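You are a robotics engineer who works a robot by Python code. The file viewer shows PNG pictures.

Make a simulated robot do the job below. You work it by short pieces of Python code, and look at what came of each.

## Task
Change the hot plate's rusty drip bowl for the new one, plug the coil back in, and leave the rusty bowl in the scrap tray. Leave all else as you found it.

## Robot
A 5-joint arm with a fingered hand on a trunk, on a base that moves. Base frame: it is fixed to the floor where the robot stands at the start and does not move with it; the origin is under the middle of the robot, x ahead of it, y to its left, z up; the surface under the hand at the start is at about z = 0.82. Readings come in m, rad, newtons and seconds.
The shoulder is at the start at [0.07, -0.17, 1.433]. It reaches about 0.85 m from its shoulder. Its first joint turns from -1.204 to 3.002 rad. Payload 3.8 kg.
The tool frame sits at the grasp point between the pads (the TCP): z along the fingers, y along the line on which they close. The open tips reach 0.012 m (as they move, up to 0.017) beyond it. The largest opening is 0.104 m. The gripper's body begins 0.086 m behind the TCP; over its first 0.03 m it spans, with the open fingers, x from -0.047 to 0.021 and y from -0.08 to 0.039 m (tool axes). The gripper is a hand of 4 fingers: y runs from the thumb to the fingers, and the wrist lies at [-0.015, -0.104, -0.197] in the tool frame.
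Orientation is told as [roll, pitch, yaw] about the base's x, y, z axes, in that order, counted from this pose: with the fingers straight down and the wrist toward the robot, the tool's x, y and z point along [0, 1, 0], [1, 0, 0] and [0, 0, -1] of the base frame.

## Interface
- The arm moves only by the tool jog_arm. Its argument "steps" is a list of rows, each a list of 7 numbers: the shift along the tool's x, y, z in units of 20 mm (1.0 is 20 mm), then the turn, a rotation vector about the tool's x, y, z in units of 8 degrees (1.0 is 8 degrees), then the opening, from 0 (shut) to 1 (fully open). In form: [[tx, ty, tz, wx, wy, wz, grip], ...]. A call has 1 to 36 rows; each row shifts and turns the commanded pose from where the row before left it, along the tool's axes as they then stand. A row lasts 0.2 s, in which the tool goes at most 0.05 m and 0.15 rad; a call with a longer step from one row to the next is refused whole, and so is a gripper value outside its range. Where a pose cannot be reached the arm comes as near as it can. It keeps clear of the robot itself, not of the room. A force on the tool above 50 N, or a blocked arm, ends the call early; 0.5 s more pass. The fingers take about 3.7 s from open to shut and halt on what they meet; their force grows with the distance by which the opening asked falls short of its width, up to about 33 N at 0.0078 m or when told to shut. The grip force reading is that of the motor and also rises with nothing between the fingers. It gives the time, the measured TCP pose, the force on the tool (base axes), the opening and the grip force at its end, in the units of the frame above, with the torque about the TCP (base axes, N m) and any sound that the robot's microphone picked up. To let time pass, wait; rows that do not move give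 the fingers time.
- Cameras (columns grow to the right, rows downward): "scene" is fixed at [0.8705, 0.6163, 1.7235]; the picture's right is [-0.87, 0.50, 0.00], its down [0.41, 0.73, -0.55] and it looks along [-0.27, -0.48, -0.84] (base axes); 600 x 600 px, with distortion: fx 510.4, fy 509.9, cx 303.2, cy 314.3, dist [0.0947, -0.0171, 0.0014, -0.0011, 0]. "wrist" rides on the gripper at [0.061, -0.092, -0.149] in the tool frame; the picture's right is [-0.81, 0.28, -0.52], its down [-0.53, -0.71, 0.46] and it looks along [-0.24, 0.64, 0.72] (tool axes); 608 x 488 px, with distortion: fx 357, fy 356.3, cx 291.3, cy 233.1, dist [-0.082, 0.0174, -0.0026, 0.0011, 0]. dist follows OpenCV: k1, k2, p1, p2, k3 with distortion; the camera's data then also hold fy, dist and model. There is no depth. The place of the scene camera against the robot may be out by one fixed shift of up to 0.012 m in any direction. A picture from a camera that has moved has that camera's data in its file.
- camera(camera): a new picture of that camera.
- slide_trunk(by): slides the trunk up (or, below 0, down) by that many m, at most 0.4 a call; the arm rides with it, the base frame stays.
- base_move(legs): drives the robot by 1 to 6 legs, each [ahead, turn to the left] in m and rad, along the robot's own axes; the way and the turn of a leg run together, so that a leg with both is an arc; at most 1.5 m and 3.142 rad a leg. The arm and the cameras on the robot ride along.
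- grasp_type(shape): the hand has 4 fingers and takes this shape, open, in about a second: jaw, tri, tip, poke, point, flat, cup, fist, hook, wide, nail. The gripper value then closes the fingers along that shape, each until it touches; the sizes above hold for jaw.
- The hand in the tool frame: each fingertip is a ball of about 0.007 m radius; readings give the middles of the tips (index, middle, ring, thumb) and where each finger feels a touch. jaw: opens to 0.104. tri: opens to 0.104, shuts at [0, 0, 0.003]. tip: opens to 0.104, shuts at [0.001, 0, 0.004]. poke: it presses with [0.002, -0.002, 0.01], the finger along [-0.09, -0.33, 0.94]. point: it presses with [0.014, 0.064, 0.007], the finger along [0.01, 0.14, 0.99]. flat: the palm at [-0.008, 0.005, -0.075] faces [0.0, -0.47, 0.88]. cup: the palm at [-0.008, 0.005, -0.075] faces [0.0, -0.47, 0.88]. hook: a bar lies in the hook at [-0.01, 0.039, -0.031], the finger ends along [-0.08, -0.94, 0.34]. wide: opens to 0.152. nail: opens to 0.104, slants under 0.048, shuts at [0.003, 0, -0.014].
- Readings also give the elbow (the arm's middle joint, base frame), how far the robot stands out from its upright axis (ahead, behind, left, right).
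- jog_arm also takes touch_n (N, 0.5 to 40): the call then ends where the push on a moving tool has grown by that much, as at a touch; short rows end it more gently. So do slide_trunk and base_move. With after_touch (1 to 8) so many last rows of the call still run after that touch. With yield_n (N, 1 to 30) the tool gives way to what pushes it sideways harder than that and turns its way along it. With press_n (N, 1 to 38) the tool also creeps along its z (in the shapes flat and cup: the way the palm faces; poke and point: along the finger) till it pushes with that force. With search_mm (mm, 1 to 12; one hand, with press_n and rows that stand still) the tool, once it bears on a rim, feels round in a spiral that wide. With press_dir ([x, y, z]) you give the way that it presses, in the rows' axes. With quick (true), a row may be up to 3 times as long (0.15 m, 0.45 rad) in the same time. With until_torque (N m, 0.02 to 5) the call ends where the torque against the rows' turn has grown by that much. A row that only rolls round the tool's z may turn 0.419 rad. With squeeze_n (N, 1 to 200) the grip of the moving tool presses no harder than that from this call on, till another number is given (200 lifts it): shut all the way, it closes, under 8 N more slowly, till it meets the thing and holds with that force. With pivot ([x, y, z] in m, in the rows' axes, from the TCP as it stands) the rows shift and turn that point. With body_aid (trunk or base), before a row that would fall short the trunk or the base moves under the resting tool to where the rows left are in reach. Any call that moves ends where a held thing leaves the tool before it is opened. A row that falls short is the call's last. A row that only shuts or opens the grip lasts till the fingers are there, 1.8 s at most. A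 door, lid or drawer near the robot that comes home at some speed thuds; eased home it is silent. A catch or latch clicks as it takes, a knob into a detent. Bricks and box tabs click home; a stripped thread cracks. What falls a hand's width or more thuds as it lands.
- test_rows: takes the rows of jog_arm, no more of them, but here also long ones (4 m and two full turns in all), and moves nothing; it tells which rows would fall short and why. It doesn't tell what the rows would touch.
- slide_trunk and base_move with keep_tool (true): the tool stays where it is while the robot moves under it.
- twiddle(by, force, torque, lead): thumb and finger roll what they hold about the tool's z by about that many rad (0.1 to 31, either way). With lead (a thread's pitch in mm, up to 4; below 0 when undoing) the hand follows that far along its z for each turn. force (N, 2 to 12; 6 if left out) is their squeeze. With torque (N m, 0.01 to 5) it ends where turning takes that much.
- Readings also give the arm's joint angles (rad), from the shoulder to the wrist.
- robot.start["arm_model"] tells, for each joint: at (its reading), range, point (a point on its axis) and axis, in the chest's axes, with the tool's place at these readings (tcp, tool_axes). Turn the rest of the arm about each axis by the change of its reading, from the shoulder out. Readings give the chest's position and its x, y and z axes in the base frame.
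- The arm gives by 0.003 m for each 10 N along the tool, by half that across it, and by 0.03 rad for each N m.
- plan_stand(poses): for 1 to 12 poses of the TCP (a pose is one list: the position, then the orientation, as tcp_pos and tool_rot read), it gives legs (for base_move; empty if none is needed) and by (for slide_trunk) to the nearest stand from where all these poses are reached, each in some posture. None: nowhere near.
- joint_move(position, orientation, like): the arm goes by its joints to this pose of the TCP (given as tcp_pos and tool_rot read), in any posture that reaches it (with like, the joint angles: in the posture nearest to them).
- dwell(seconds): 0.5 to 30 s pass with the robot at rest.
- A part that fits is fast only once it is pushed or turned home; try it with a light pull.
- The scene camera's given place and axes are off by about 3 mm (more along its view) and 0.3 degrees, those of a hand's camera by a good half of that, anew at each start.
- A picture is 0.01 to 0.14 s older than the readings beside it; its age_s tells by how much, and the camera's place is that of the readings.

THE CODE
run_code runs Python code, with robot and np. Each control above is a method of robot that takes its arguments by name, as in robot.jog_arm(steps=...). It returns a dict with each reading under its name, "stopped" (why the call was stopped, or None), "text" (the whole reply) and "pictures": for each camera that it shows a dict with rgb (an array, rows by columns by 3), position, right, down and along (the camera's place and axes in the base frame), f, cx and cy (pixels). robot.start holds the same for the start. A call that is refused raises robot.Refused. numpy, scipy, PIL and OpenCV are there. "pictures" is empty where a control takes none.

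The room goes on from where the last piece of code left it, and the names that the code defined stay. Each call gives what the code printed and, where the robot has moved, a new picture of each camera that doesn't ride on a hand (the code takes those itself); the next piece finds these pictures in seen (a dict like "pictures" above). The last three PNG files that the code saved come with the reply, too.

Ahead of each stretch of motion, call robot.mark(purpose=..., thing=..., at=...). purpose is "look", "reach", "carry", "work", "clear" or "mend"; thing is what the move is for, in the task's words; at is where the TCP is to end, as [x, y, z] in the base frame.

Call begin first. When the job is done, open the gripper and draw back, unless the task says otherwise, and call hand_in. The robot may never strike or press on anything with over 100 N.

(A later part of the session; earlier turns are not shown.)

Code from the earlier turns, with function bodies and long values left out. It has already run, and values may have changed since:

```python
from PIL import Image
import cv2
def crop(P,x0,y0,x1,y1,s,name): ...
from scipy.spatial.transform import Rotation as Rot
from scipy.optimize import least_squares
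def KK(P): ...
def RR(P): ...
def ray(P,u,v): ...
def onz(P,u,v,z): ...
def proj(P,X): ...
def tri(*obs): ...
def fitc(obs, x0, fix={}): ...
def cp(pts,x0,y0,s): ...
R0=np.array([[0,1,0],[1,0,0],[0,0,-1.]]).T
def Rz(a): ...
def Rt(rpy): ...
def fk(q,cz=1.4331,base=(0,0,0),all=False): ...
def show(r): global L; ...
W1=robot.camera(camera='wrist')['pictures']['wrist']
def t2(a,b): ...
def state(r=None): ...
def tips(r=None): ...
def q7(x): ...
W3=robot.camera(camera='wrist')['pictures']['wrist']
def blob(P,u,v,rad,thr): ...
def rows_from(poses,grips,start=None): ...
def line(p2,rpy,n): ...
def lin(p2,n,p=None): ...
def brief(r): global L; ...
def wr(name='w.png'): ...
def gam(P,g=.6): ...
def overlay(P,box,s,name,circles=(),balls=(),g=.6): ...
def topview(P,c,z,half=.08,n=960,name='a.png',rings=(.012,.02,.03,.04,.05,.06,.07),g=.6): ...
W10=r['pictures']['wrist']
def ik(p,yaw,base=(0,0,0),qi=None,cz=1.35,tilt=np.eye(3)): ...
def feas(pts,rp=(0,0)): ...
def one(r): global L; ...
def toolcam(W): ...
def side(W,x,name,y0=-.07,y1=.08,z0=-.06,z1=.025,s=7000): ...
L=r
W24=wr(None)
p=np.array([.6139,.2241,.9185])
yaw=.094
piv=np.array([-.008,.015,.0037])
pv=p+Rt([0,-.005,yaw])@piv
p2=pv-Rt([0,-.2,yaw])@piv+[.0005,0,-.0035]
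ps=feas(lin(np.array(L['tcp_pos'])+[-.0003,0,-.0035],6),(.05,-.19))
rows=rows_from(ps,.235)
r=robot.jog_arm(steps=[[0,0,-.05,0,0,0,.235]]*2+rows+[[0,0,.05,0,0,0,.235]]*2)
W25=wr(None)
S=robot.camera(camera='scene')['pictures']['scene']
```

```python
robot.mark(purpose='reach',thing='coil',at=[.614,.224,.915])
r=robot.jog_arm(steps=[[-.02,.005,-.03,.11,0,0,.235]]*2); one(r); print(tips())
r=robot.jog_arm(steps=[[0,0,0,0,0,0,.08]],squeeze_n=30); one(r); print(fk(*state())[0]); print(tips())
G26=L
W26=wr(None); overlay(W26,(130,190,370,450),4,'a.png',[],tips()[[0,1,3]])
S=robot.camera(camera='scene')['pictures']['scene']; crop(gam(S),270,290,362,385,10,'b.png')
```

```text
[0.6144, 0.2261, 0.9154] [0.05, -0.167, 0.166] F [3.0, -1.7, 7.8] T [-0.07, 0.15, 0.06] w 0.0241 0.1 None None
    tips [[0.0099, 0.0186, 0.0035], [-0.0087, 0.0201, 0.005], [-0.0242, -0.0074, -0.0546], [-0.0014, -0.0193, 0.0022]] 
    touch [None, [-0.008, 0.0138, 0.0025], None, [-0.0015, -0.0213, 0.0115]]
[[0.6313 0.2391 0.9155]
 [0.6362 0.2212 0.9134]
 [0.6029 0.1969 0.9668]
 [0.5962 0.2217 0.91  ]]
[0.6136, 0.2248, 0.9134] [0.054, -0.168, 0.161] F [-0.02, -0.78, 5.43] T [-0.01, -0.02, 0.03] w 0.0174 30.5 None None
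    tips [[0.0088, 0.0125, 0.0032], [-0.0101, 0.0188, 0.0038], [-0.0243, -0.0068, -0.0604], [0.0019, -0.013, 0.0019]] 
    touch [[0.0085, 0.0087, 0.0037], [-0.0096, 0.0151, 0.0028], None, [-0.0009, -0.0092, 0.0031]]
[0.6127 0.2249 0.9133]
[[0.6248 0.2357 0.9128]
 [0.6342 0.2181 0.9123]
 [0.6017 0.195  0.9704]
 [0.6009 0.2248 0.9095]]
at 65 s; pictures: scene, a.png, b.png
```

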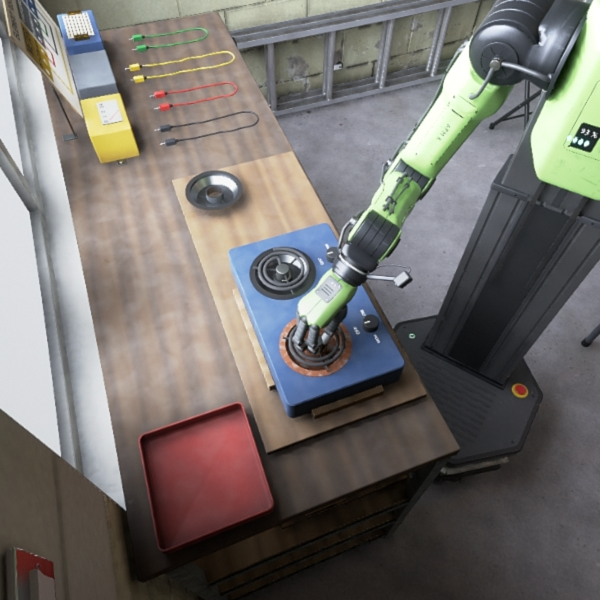

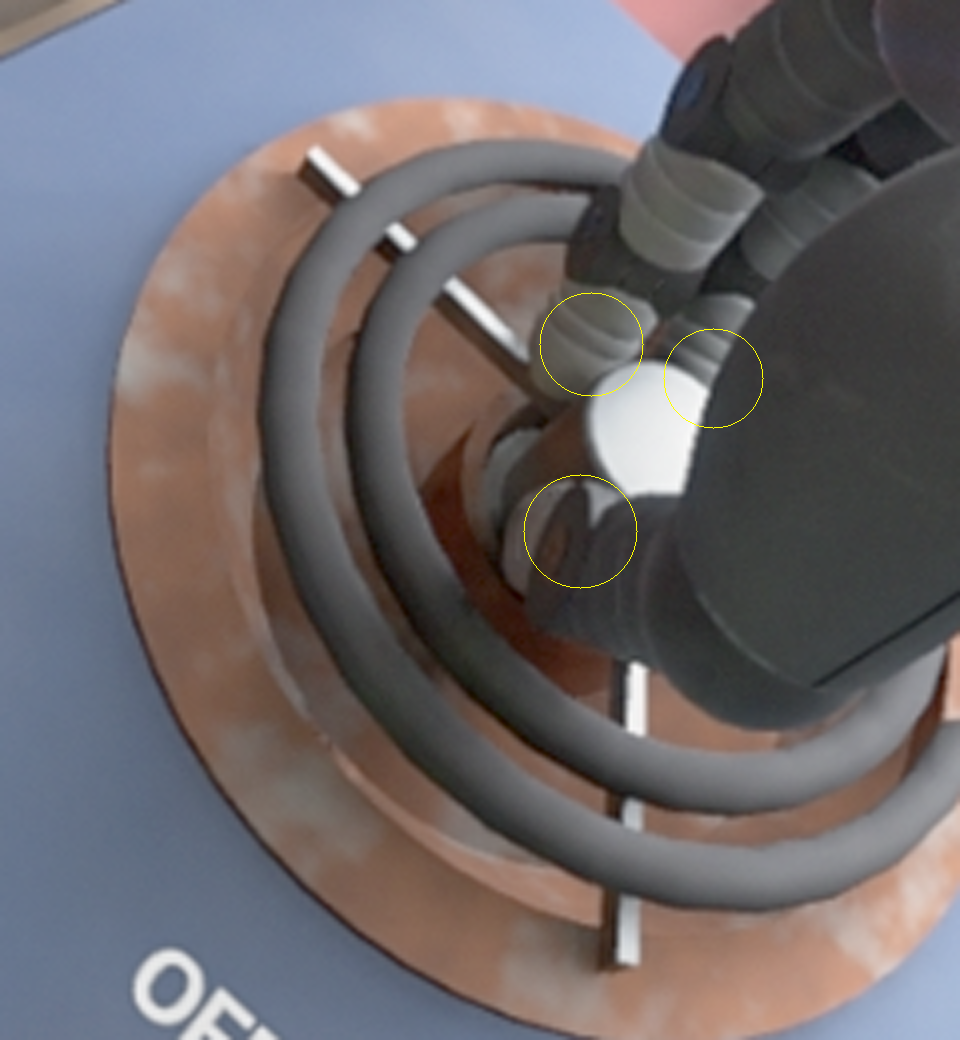

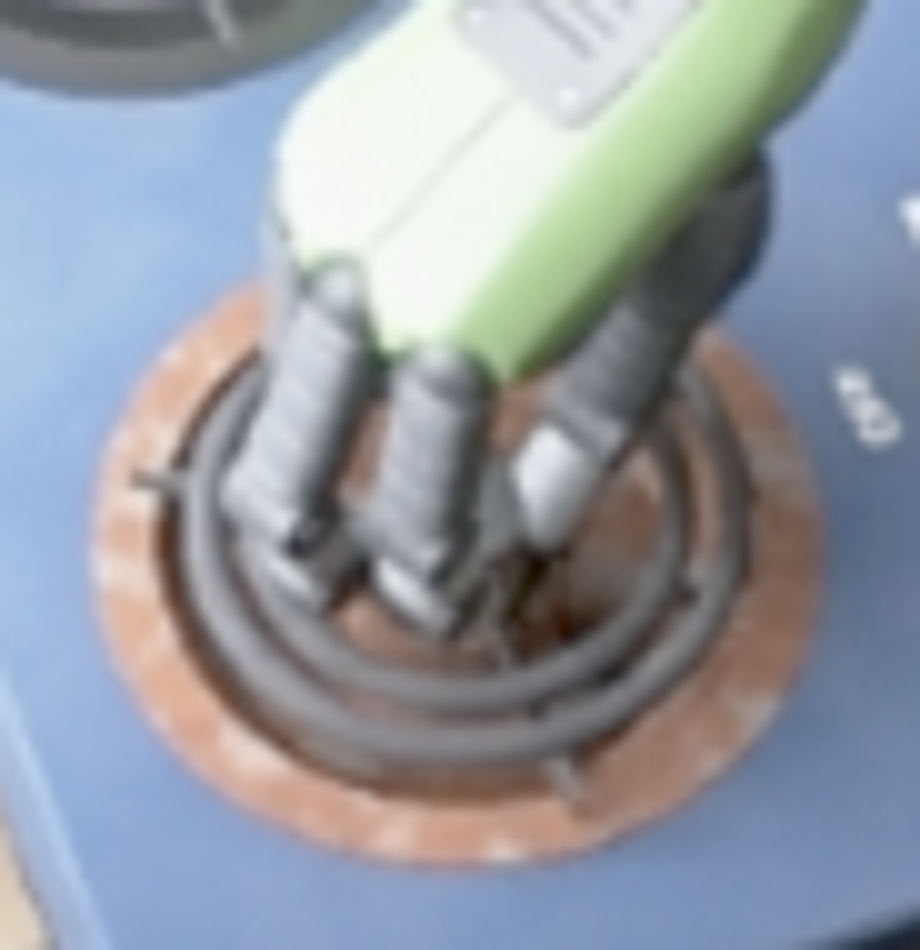

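```python
robot.mark(purpose='work',thing='coil',at=[.6136,.2248,.93])
for i in range(4):
    r=robot.slide_trunk(by=.006 if i==0 else .004,touch_n=30); one(r)
    if 'pop' in r['text'] or r['stopped'] or r['wrist_force'][2]<-20 or r['grip_width']<.012: break
W27=wr(None); overlay(W27,(130,190,370,450),4,'a.png',[],tips()[[0,1,3]])
S=robot.camera(camera='scene')['pictures']['scene']; crop(gam(S),270,290,362,385,10,'b.png')
```

```text
[0.6139, 0.2253, 0.9155] [0.054, -0.162, 0.163] F [-0.1, 5.5, -6.4] T [0.08, 0.04, 0.04] w 0.0154 29.5 None None
    tips [[0.0083, 0.0123, 0.0034], [-0.0101, 0.0188, 0.0038], [-0.0245, -0.0051, -0.0643], [0.0009, -0.0139, 0.0022]] 
    touch [[0.0076, 0.0095, 0.0056], [-0.0095, 0.014, 0.0037], None, [-0.0012, -0.0105, 0.0028]]
[0.6136, 0.2256, 0.9207] [0.052, -0.165, 0.162] F [-0.1, 1.8, -1.7] T [0.09, 0.04, -0.02] w 0.0154 29.8 pop None
    tips [[0.0083, 0.0123, 0.0034], [-0.0101, 0.0188, 0.0038], [-0.0255, -0.0044, -0.066], [-0.0016, -0.0137, 0.0019]] 
    touch [[0.0081, 0.0077, 0.005], [-0.0097, 0.0143, 0.0025], None, [-0.0038, -0.0092, 0.0033]]
at 67 s; pictures: scene, a.png, b.png
```

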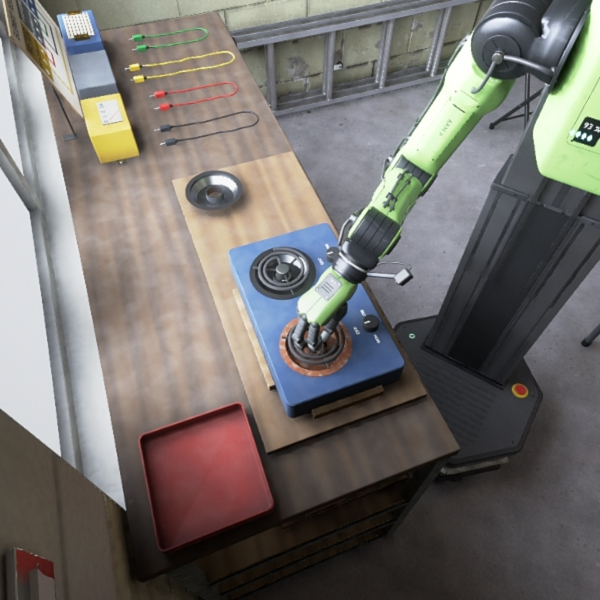

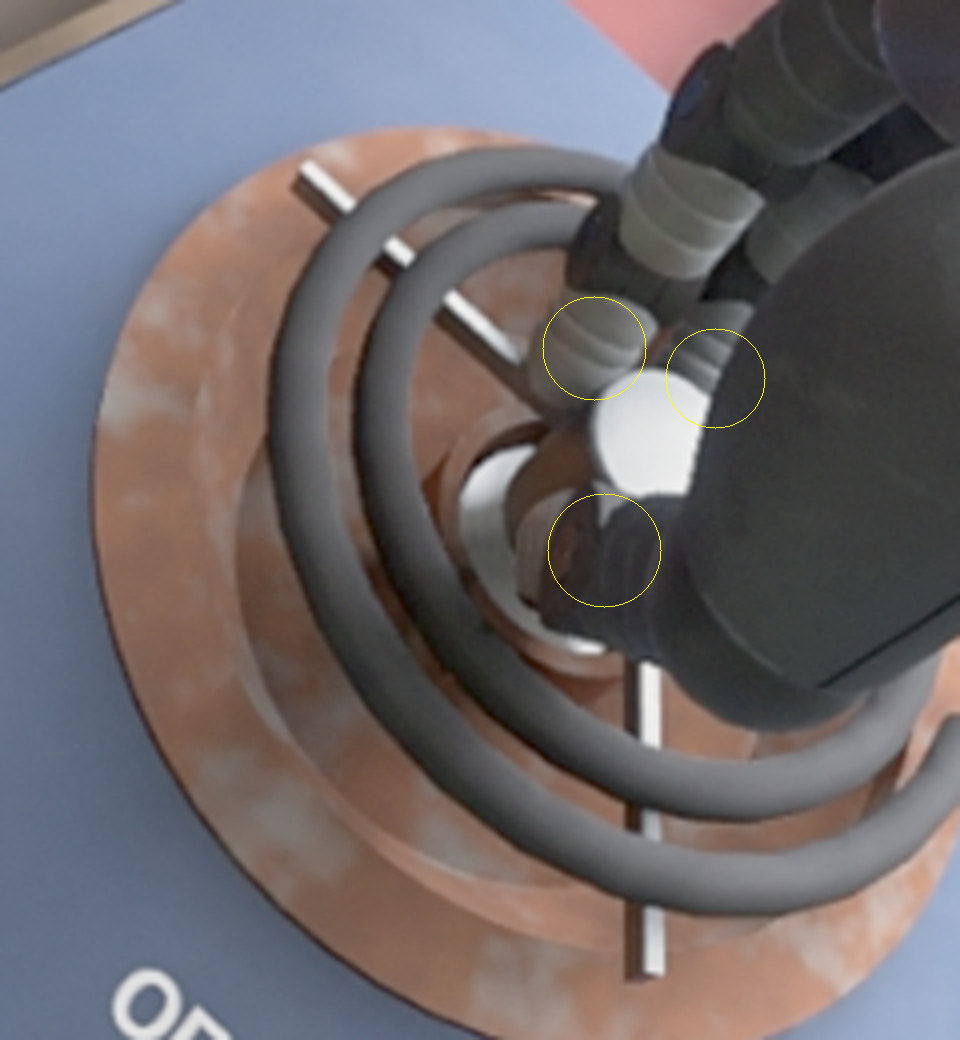

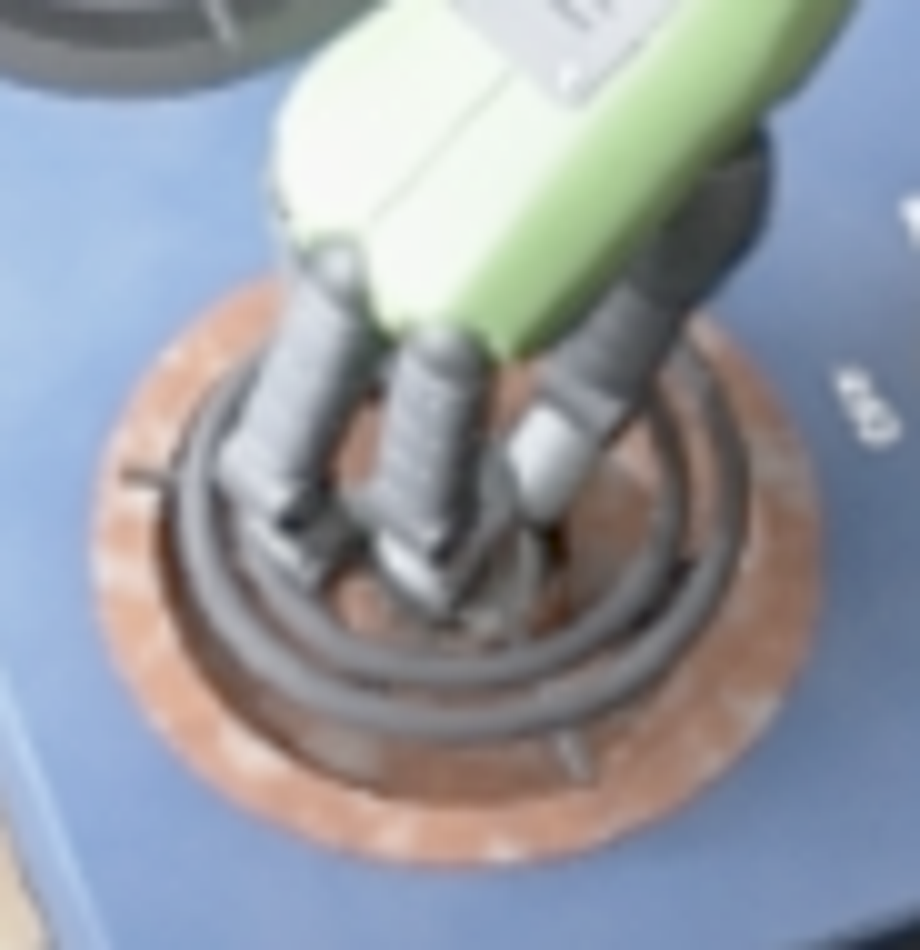

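```python
robot.mark(purpose='carry',thing='coil',at=[.6136,.2256,.985])
r=robot.slide_trunk(by=.018,touch_n=12); one(r)
W28=wr(None); overlay(W28,(130,190,390,480),3,'a.png',[],tips()[[0,1,3]])
if not r['stopped'] and r['grip_width']>.012:
    r=robot.slide_trunk(by=.047); one(r)
W29=wr(None); overlay(W29,(100,190,390,488),3,'b.png',[],tips()[[0,1,3]])
S29=robot.camera(camera='scene')['pictures']['scene']; crop(gam(S29),270,270,372,385,9,'c.png')
```

```text
[0.614, 0.2238, 0.9406] [0.05, -0.167, 0.161] F [-0.9, 0.4, -1.2] T [0.02, -0.02, -0.02] w 0.0155 29.6 None None
    tips [[0.0081, 0.0109, 0.0024], [-0.0115, 0.0186, 0.0041], [-0.0255, -0.0044, -0.066], [-0.002, -0.0145, 0.0018]] 
    touch [[0.0082, 0.0079, 0.0067], [-0.0119, 0.0148, 0.0025], None, [-0.0039, -0.0097, 0.0031]]
[0.6153, 0.2245, 0.9869] [0.05, -0.165, 0.161] F [0.5, 0.0, -1.6] T [0.0, 0.02, -0.02] w 0.0131 21.1 None None
    tips [[0.0088, 0.0091, 0.0021], [-0.0093, 0.0189, 0.0041], [-0.0255, -0.0044, -0.066], [-0.0009, -0.0141, 0.002]] 
    touch [[0.0066, 0.0075, 0.0061], [-0.0089, 0.0158, 0.0038], None, [-0.0025, -0.0104, 0.0031]]
at 70 s; pictures: scene, a.png, b.png, c.png
```

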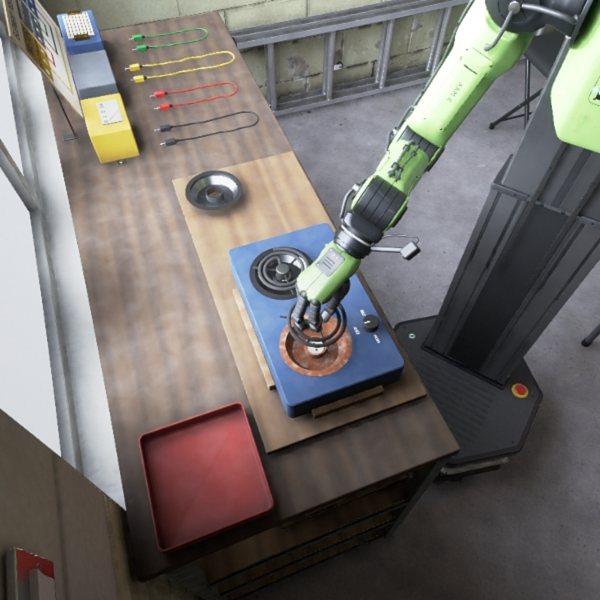

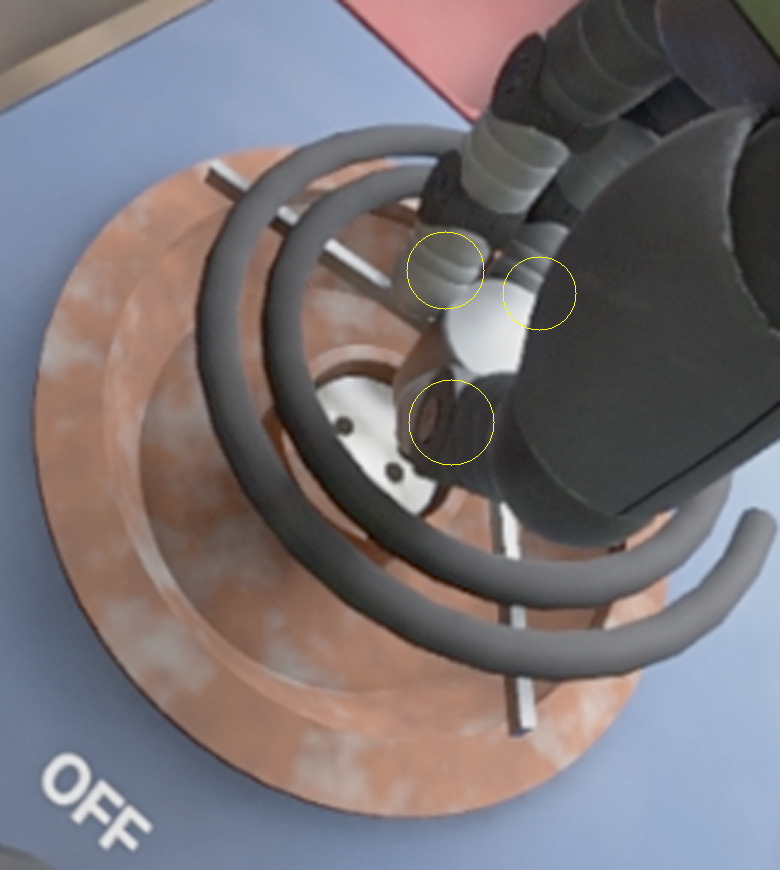

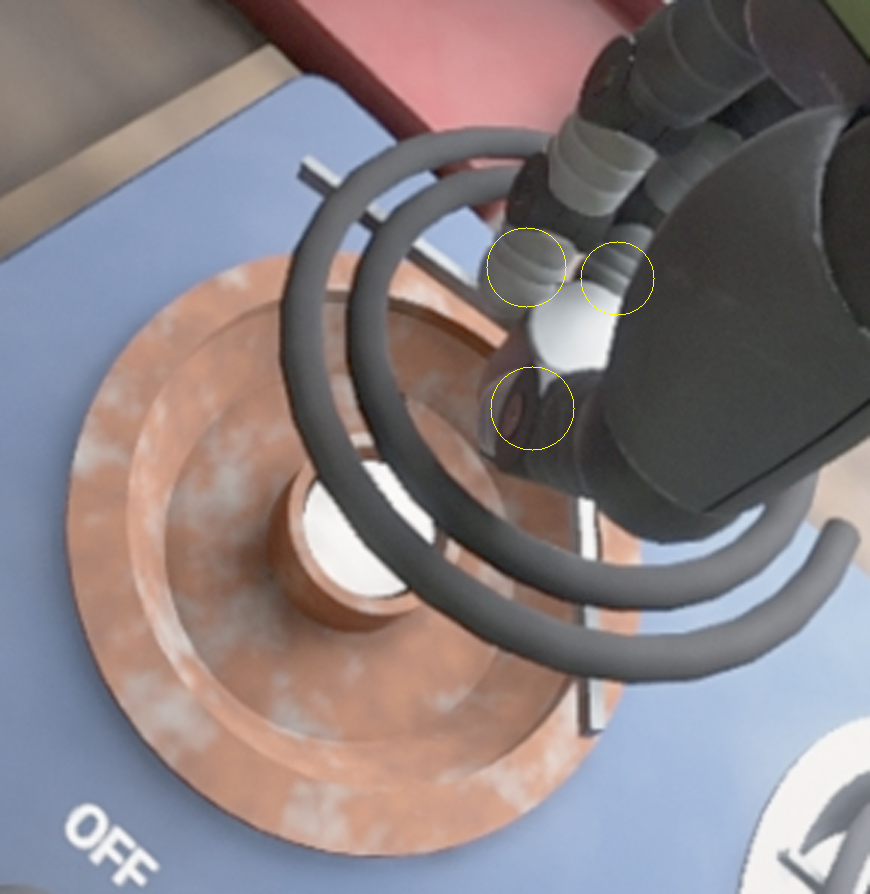

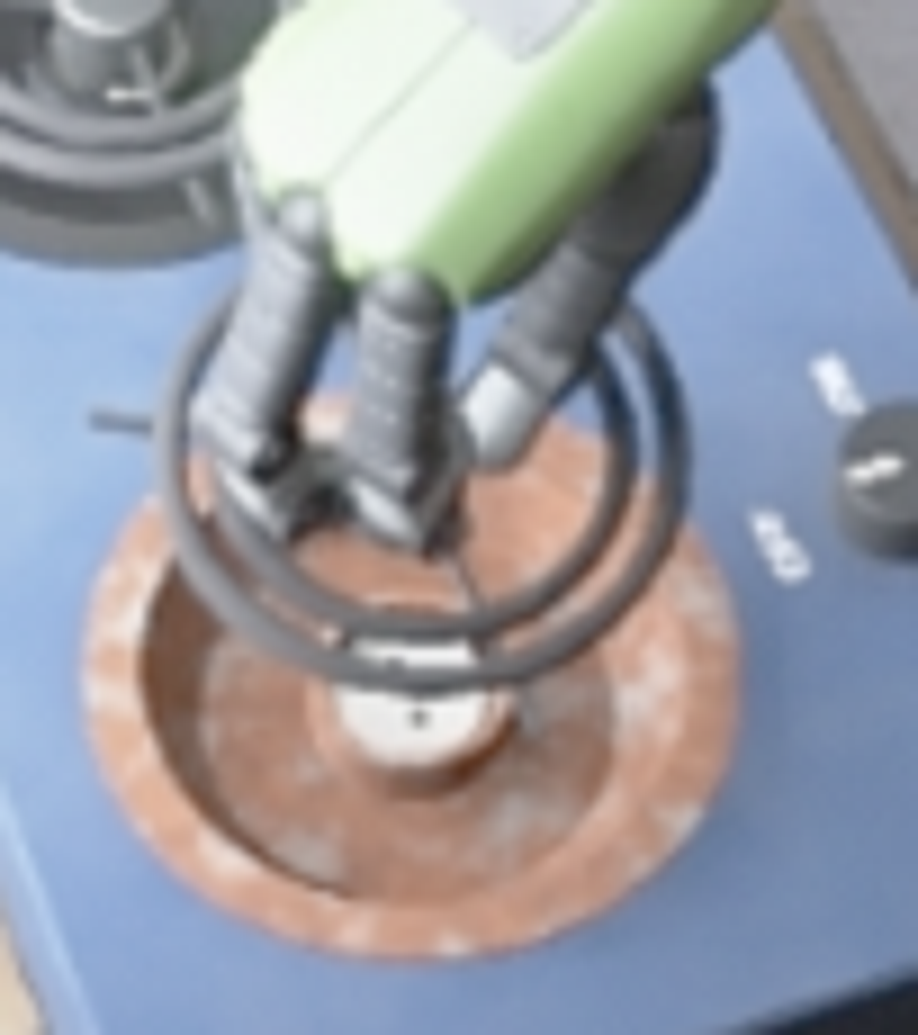

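```python
# coil model: origin hub top centre, frame x along table normal when seated (yaw -9 deg)
CM=dict(r0=.0338,dr=.0102,zt=-.004,rs=.061,zs=-.008)
def spiral(cm=CM,n=1440):
    t=np.linspace(0,4*np.pi,n); r=cm['r0']+cm['dr']*t/(2*np.pi)
    return np.c_[r*np.cos(t-np.pi/2),r*np.sin(t-np.pi/2),np.full(n,cm['zt'])]
def feats(cm=CM):
    f={'hub':np.zeros(3),'end':spiral(cm)[-1]}
    for n,a in (('L',90),('N',210),('F',-30)): f[n]=np.array([cm['rs']*np.cos(np.radians(a)),cm['rs']*np.sin(np.radians(a)),cm['zs']])
    return f
def cres(x,obs,cm=CM):
    R=Rot.from_euler('xyz',x[3:6]).as_matrix(); out=[]; F=feats(cm); sp=spiral(cm)@R.T+x[:3]
    for P,cl,ft in obs:
        U=proj(P,sp); D=np.gradient(U,axis=0); D/=np.linalg.norm(D,axis=1)[:,None]
        for c in cl:
            i=np.argmin(((U-c)**2).sum(1)); e=np.array(c)-U[i]; out.append(e[0]*D[i,1]-e[1]*D[i,0])
        for n,c in ft.items(): out+=list(proj(P,R@F[n]+x[:3])[0]-c)
    return np.array(out)
def cfit(obs,x0):
    s=least_squares(cres,x0,args=(obs,),x_scale=[.001]*3+[.02]*3,diff_step=None); return s.x,np.sqrt(np.mean(s.fun**2))
def ob(P,cl,ft,x0,y0,s): return (P,cp(cl,x0,y0,s),{k:cp([v],x0,y0,s)[0] for k,v in ft.items()})
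o3=ob(W3,[(600,161),(420,215),(280,365),(226,570),(270,780),(420,945),(620,1000),(800,225),(940,410),(600,241),(430,315),(323,560),(400,790),(630,902),(780,310),(898,530)],{'hub':(660,528),'L':(272,204),'N':(556,1084),'F':(1026,400)},105,255,6)
o1=ob(W1,[(500,138),(300,185),(212,330),(270,510),(450,630),(680,675),(700,185),(915,420),(520,185),(350,240),(300,340),(400,520),(660,616),(830,545),(700,230),(848,410)],{'hub':(611,369),'L':(397,101),'N':(353,657),'F':(1008,468),'end':(816,665)},0,60,6)
def f(p):
    cm=dict(zip(CM,p[:5]))
    return np.r_[cres(np.r_[p[5:8],0,0,p[8]],[o3],cm),cres(np.r_[p[9:12],0,0,p[12]],[o1],cm),(p[7]-.918)*1e4]
s=least_squares(f,list(CM.values())+[.619,.2205,.918,-.15,.617,.219,.918,-.15]); print(s.x,np.sqrt(np.mean(s.fun**2)))
CM.update(dict(zip(CM,s.x[:5])))
o29=ob(W29,[(490,141),(380,178),(315,260),(301,345),(345,480),(470,605),(650,660),(790,615),(480,186),(400,225),(370,320),(420,465),(540,560),(650,588),(770,545)],{'L':(309,158),'N':(597,729),'end':(840,527)},100,190,3)
oS=ob(S29,[(195,335),(168,440),(220,570),(320,660),(430,680),(560,640),(660,540),(678,450),(650,350),(260,575),(400,628),(530,595),(620,450)],{'F':(90,417)},270,270,9)
x29,e=cfit([o29],[.618,.22,.99,0,0,-.1]); print(x29,e)
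print(cfit([oS],x29))
def cover(P,x,box,s,name):
    x0,y0,x1,y1=box; im=cv2.resize(gam(P)['rgb'][y0:y1,x0:x1],None,fx=s,fy=s,interpolation=cv2.INTER_CUBIC).copy()
    R=Rot.from_euler('xyz',x[3:6]).as_matrix(); t=np.linspace(0,2*np.pi,60); F=feats()
    Ls=[spiral()]+[np.c_[.012*np.cos(t),.012*np.sin(t),0*t+z] for z in (0,-.022)]+[np.array([F[k],F[k]*[.2,.2,1]]) for k in 'LNF']
    for C in Ls: cv2.polylines(im,[((proj(P,C@R.T+x[:3])-[x0,y0]+.5)*s).astype(np.int32)],False,(0,255,0),1)
    Image.fromarray(im).save(name)
cover(W29,x29,(180,210,400,440),5,'a.png')
crop(gam(W28,.8),205,285,305,385,10,'b.png')
crop(gam(W10,.8),215,275,315,375,10,'c.png')
```

```text
[ 0.0335  0.0102 -0.0033  0.0608 -0.0065  0.6187  0.2208  0.918  -0.1581
  0.615   0.217   0.9203 -0.1522] 1.0083952650124295
[ 0.6176  0.2182  0.9887 -0.1308 -0.0229 -0.1148] 1.0363380612666004
(array([ 0.62  ,  0.2179,  0.9968, -0.1574,  0.0171, -0.0789]), np.float64(0.5928931964287996))
at 70 s; pictures: a.png, b.png, c.png
```

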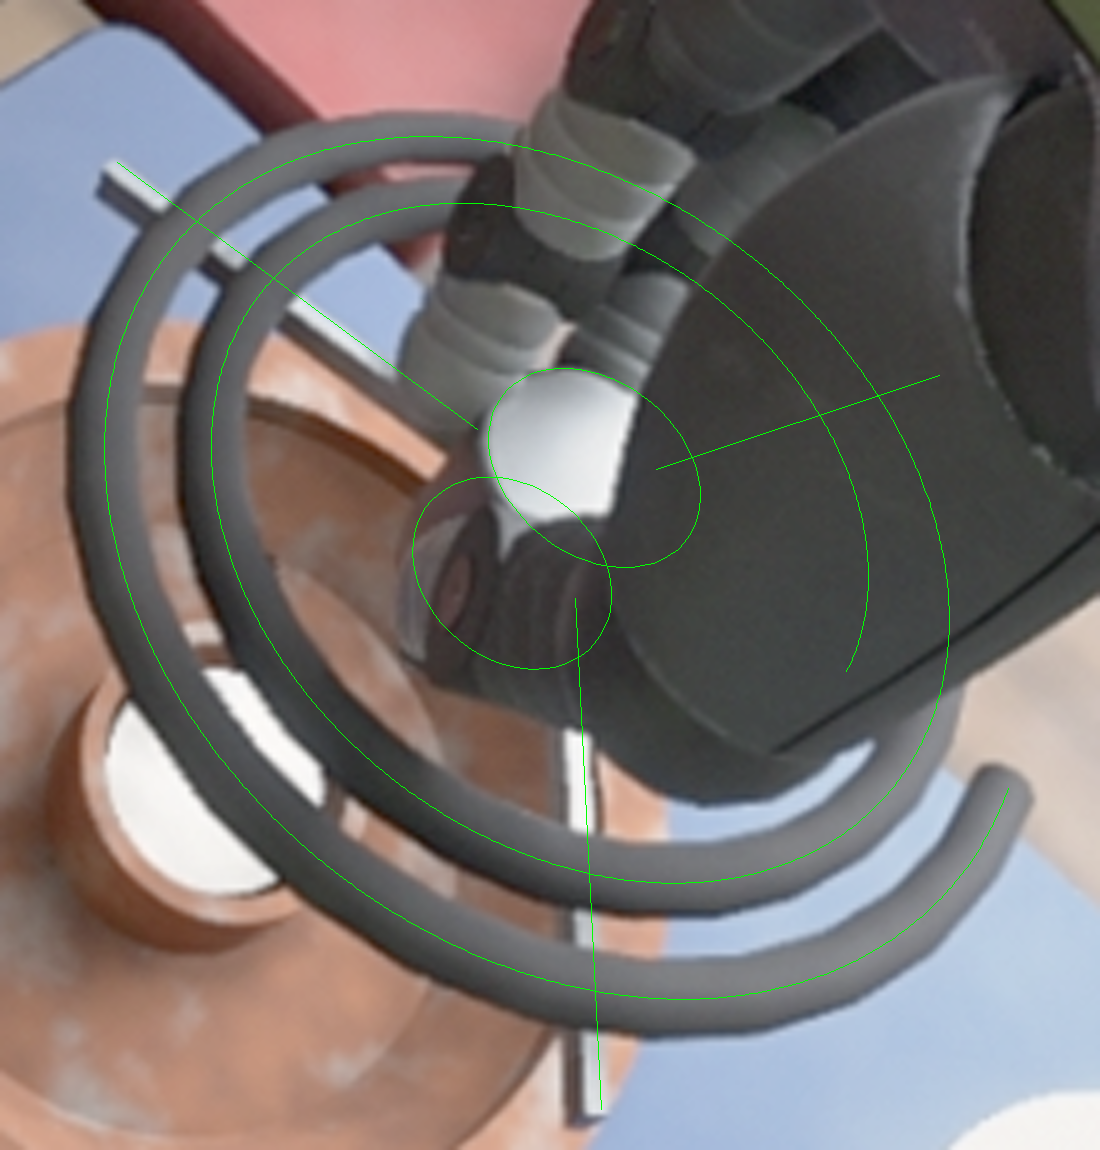

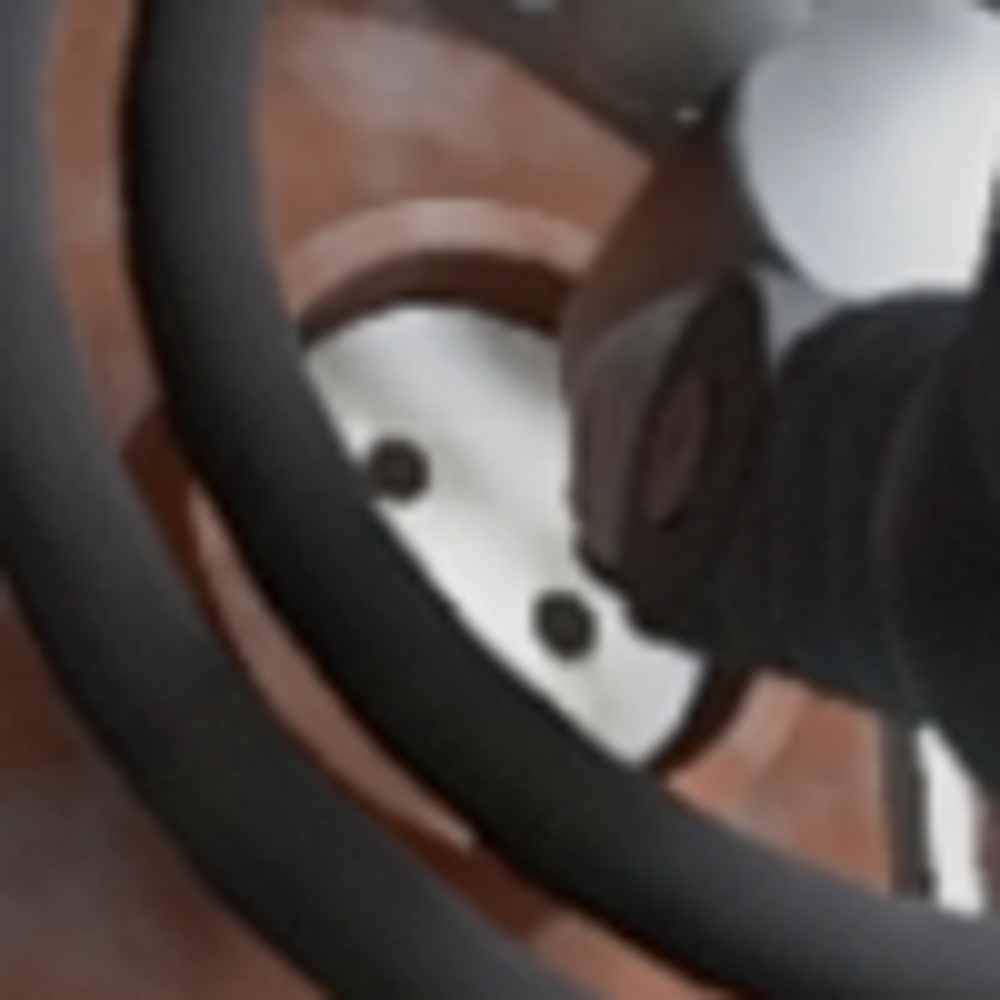

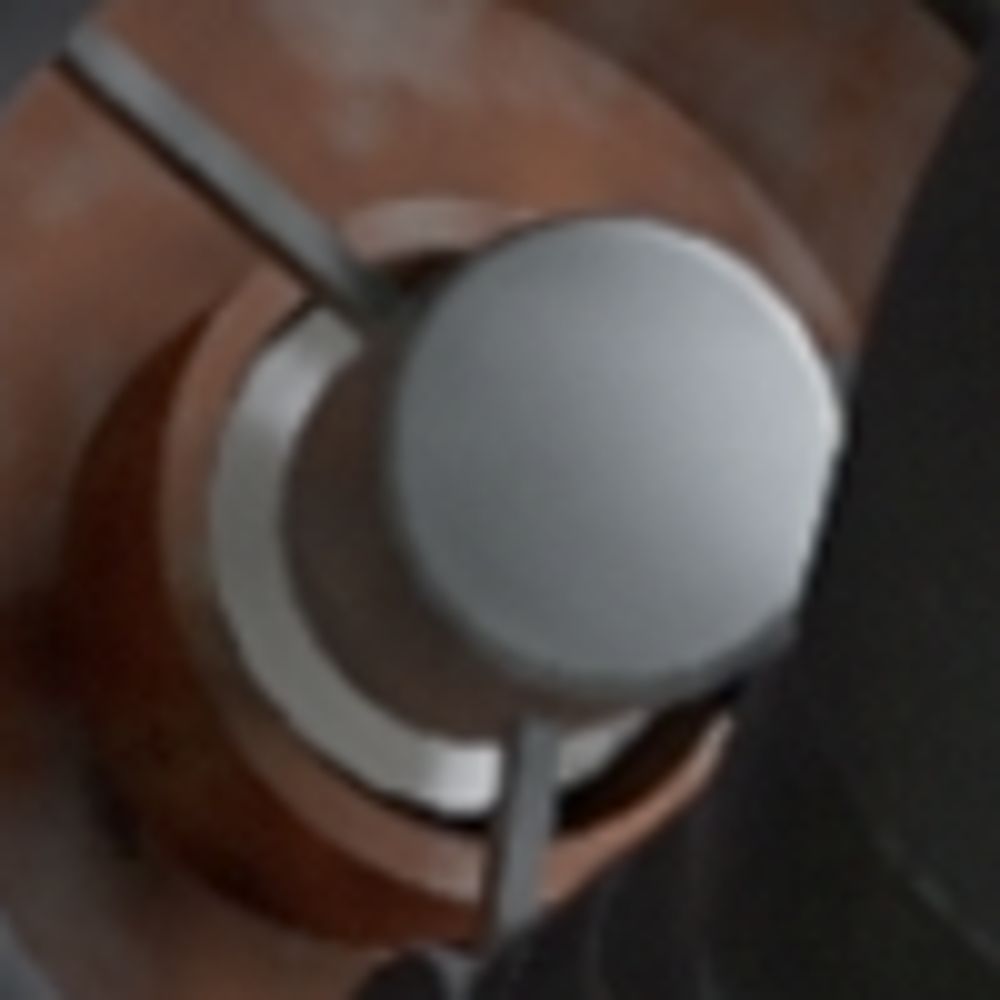

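```python
Rc=Rot.from_euler('xyz',[-.14,-.01,-.11]).as_matrix(); Rh=Rt(L['tool_rot'])
Rlev=Rz(-.11)@Rc.T@Rh; e=Rot.from_matrix(Rlev@R0.T).as_euler('xyz'); print(e); rp=e[:2]
q,cz,bs=state()
for P in ([.81,.10],[.80,.08]):
  for c,z in ((cz,.987),(cz,.95),(cz,.9),(cz,.84),(1.33,.84),(1.28,.84)):
    x,er=ik(np.r_[P,z],-.3,bs,qi=q,cz=c,tilt=R0.T@Rt([*rp,0])); pts=fk(x[:5],c,bs,True)[2]
    print(P,c,z,x.round(2),round(er,4),pts[2],pts[3])
for a in [(400,469),(565,625)]: print(onz(W28,*cp([a],205,285,10)[0],.894))
```

```text
[ 0.1901 -0.1912  0.1368]
[0.81, 0.1] 1.3912 0.987 [ 0.21  0.58  1.57 -1.14  1.04 -0.44] 0.0 [ 0.4046 -0.0045  1.1207] [0.6623 0.1125 1.1545]
[0.81, 0.1] 1.3912 0.95 [ 0.19  0.56  1.47 -0.99  1.01 -0.39] 0.0 [ 0.3968 -0.0002  1.1142] [0.6618 0.1047 1.1175]
[0.81, 0.1] 1.3912 0.9 [ 0.19  0.52  1.3  -0.79  0.95 -0.33] 0.0 [0.3924 0.0111 1.1071] [0.6618 0.095  1.0675]
[0.81, 0.1] 1.3912 0.84 [ 0.24  0.46  1.03 -0.54  0.86 -0.26] 0.0 [0.3992 0.0334 1.1032] [0.6624 0.0859 1.0075]
[0.81, 0.1] 1.33 0.84 [ 0.19  0.52  1.3  -0.8   0.95 -0.33] 0.0 [0.3924 0.0108 1.0461] [0.6618 0.0953 1.0075]
[0.81, 0.1] 1.28 0.84 [ 0.19  0.56  1.47 -1.    1.01 -0.39] 0.0 [ 0.397  -0.0004  1.0032] [0.6618 0.1049 1.0075]
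[0.8, 0.08] 1.3912 0.987 [ 0.16  0.63  1.6  -1.17  1.12 -0.5 ] 0.0 [ 0.3973 -0.0217  1.1248] [0.6531 0.1003 1.1545]
[0.8, 0.08] 1.3912 0.95 [ 0.14  0.6   1.51 -1.01  1.08 -0.43] 0.0 [ 0.3888 -0.0176  1.1178] [0.6522 0.0912 1.1175]
[0.8, 0.08] 1.3912 0.9 [ 0.14  0.55  1.34 -0.81  1.01 -0.36] 0.0 [ 0.3834 -0.0061  1.1095] [0.6517 0.0802 1.0675]
[0.8, 0.08] 1.3912 0.84 [ 0.19  0.49  1.08 -0.55  0.91 -0.29] 0.0 [0.3889 0.0169 1.1031] [0.6521 0.0698 1.0075]
[0.8, 0.08] 1.33 0.84 [ 0.14  0.56  1.35 -0.81  1.01 -0.36] 0.0 [ 0.3834 -0.0065  1.0485] [0.6517 0.0804 1.0075]
[0.8, 0.08] 1.28 0.84 [ 0.14  0.6   1.51 -1.02  1.08 -0.44] 0.0 [ 0.389  -0.0178  1.0069] [0.6522 0.0915 1.0075]
[0.6173 0.2275 0.894 ]
[0.6151 0.2141 0.894 ]
at 70 s; pictures: none, as the robot has not moved
```

```python
def spline(way,n):
    from scipy.interpolate import PchipInterpolator
    way=np.array([L['tcp_pos']]+list(way),float); s=np.r_[0,np.cumsum(np.linalg.norm(np.diff(way,axis=0),axis=1))]
    t=np.arange(1,n+1)/n; u=.5*t+.5*(3*t**2-2*t**3)
    return list(PchipInterpolator(s,way)(u*s[-1]))
robot.mark(purpose='carry',thing='coil',at=[.815,.095,.843])
rows=rows_from(feas(spline([[.72,.157,.985],[.795,.108,.96],[.815,.095,.91],[.815,.095,.875]],22),rp),.08)
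t=robot.test_rows(steps=rows)['text']; print(t)
if t.startswith('every'):
    r=robot.jog_arm(steps=rows); one(r)
W30=wr(None); overlay(W30,(100,190,400,488),3,'b.png',[],tips()[[0,1,3]])
S30=robot.camera(camera='scene')['pictures']['scene']; crop(gam(S30),140,280,252,385,9,'c.png')
```

```text
yaw 0.161 -> -0.308 q [ 0.22  0.5   1.17 -0.68  0.91]
every row is in reach
fingertips at the last pose, as now bent (base frame): [[0.826, 0.102, 0.877], [0.831, 0.082, 0.874], [0.789, 0.065, 0.935], [0.802, 0.099, 0.871]]
[0.8158, 0.0939, 0.8763] [0.192, -0.194, -0.303] F [0.0, 0.3, -2.6] T [0.01, 0.0, -0.01] w 0.0134 20.8 None None
    tips [[0.0088, 0.0091, 0.0021], [-0.0075, 0.0185, 0.0041], [-0.0255, -0.0044, -0.066], [-0.0007, -0.0144, 0.0032]] 
    touch [[0.0063, 0.0071, 0.0044], [-0.0069, 0.0154, 0.0041], None, [-0.0019, -0.0104, 0.0032]]
at 75 s; pictures: scene, b.png, c.png
```

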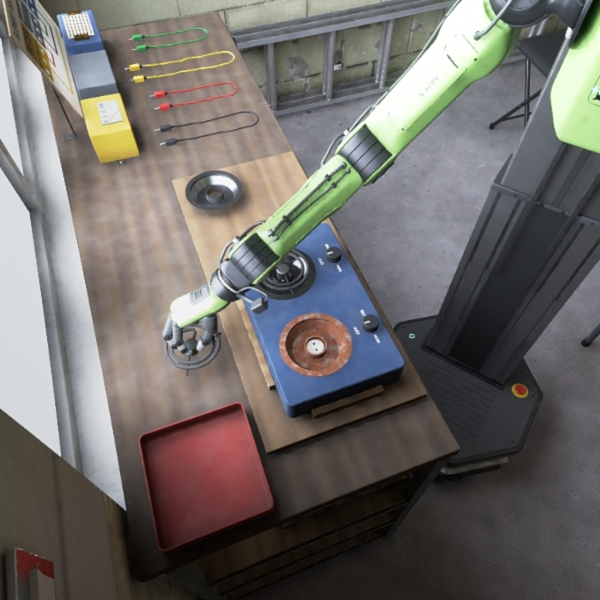

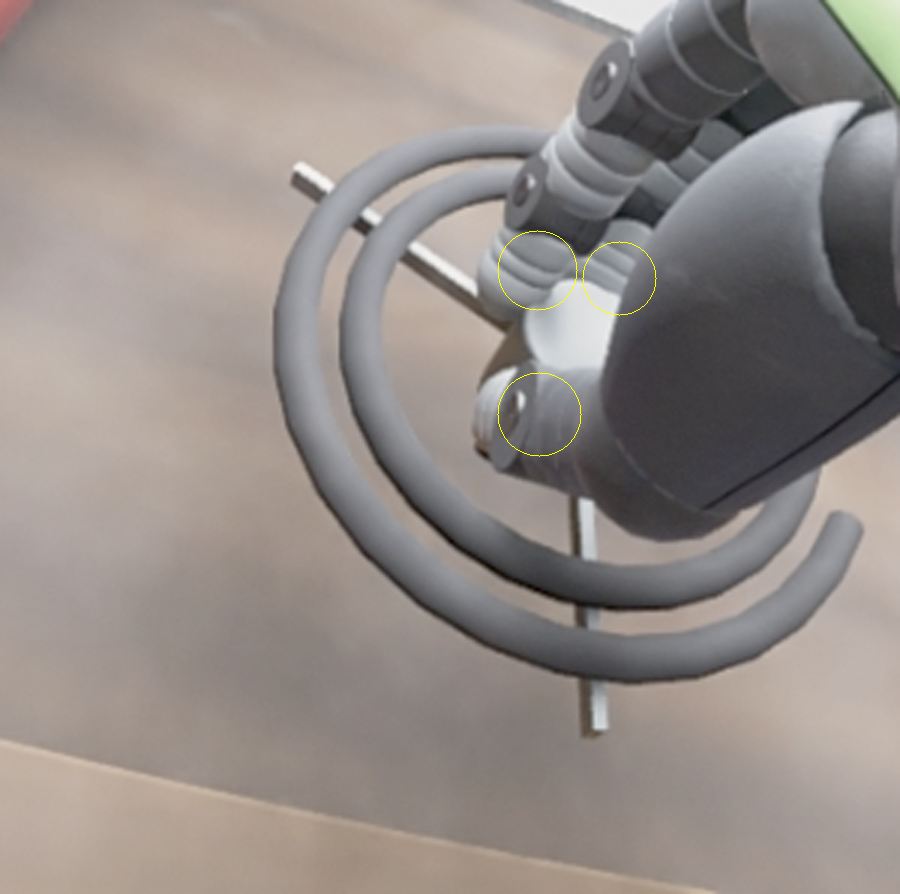

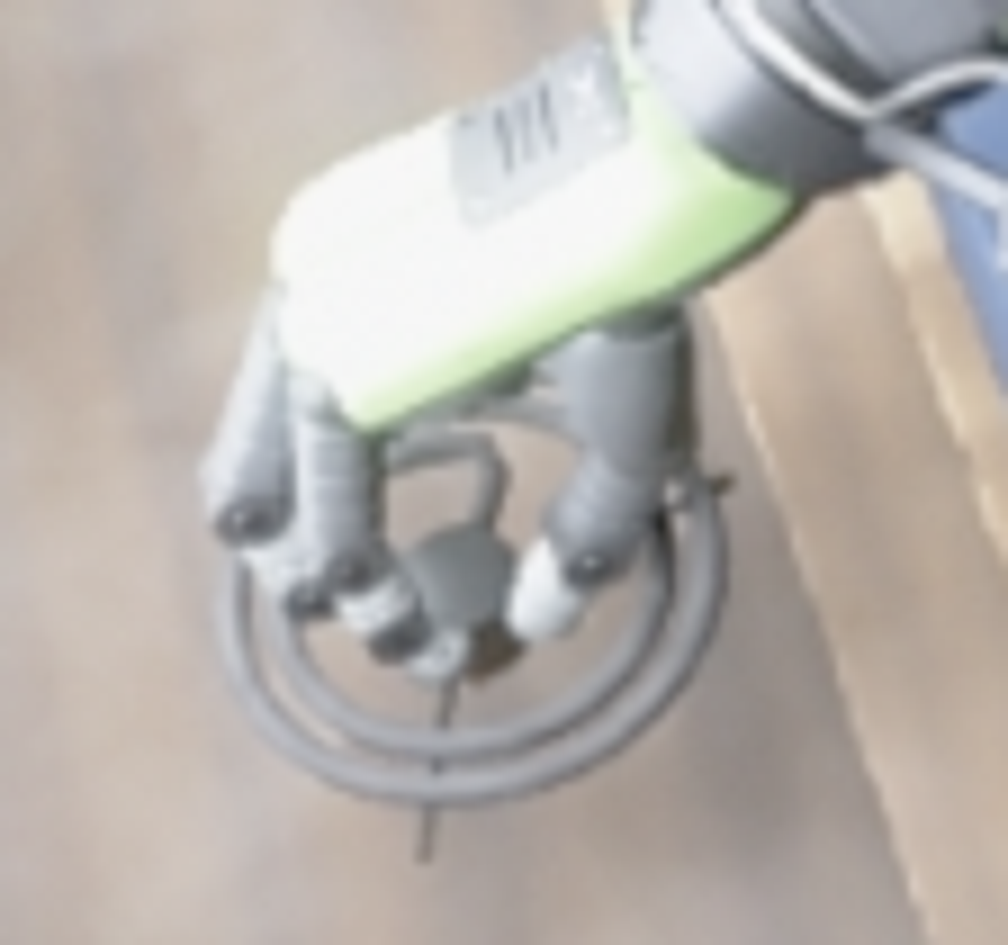

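```python
o30=ob(W30,[(490,141),(380,172),(312,250),(295,345),(340,480),(470,607),(650,660),(790,615),(480,183),(392,225),(361,330),(415,465),(540,562),(650,588),(770,545)],{'L':(303,165),'N':(600,730),'end':(847,521)},100,190,3)
oS=ob(S30,[(229,610),(260,700),(340,765),(440,789),(560,765),(660,690),(708,600),(705,520),(300,665),(360,720),(440,742),(540,725),(630,655)],{'L':(423,860),'N':(733,480)},140,280,9)
x30,e=cfit([o30],[.815,.09,.88,0,0,-.6]); print(x30,e); xs,e=cfit([oS],x30); print(xs,e)
robot.mark(purpose='carry',thing='coil',at=[.815,.095,.843])
if np.abs((x30[3:5]+xs[3:5])/2).max()<.07:
    r=robot.slide_trunk(by=-.042,touch_n=2.5); one(r); print(fk(*state())[0])
    W31=wr(None); overlay(W31,(100,190,400,488),3,'b.png',[],tips()[[0,1,3]])
    S31=robot.camera(camera='scene')['pictures']['scene']; crop(gam(S31,.9),150,305,235,390,12,'c.png')
```

```text
[ 0.815   0.0901  0.8782 -0.0173 -0.0161 -0.5517] 0.9910258227159122
[ 0.8139  0.0889  0.8844 -0.0082 -0.0783 -0.5348] 0.37779253865003143
[0.8153, 0.0947, 0.8533] [0.191, -0.194, -0.303] F [0.5, -0.6, -0.5] T [-0.02, -0.01, -0.01] w 0.0136 22.2 None the force on the tool changed by as much as was asked; the commanded pose is now the measured one
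    tips [[0.0096, 0.0096, 0.0027], [-0.0095, 0.0194, 0.0032], [-0.0255, -0.0044, -0.066], [-0.0007, -0.0144, 0.0032]] 
    touch [[0.0072, 0.0083, 0.0068], [-0.0078, 0.0153, 0.0027], None, [-0.0023, -0.0083, 0.0034]]
[0.8159 0.0952 0.8538]
at 77 s; pictures: scene, b.png, c.png
```

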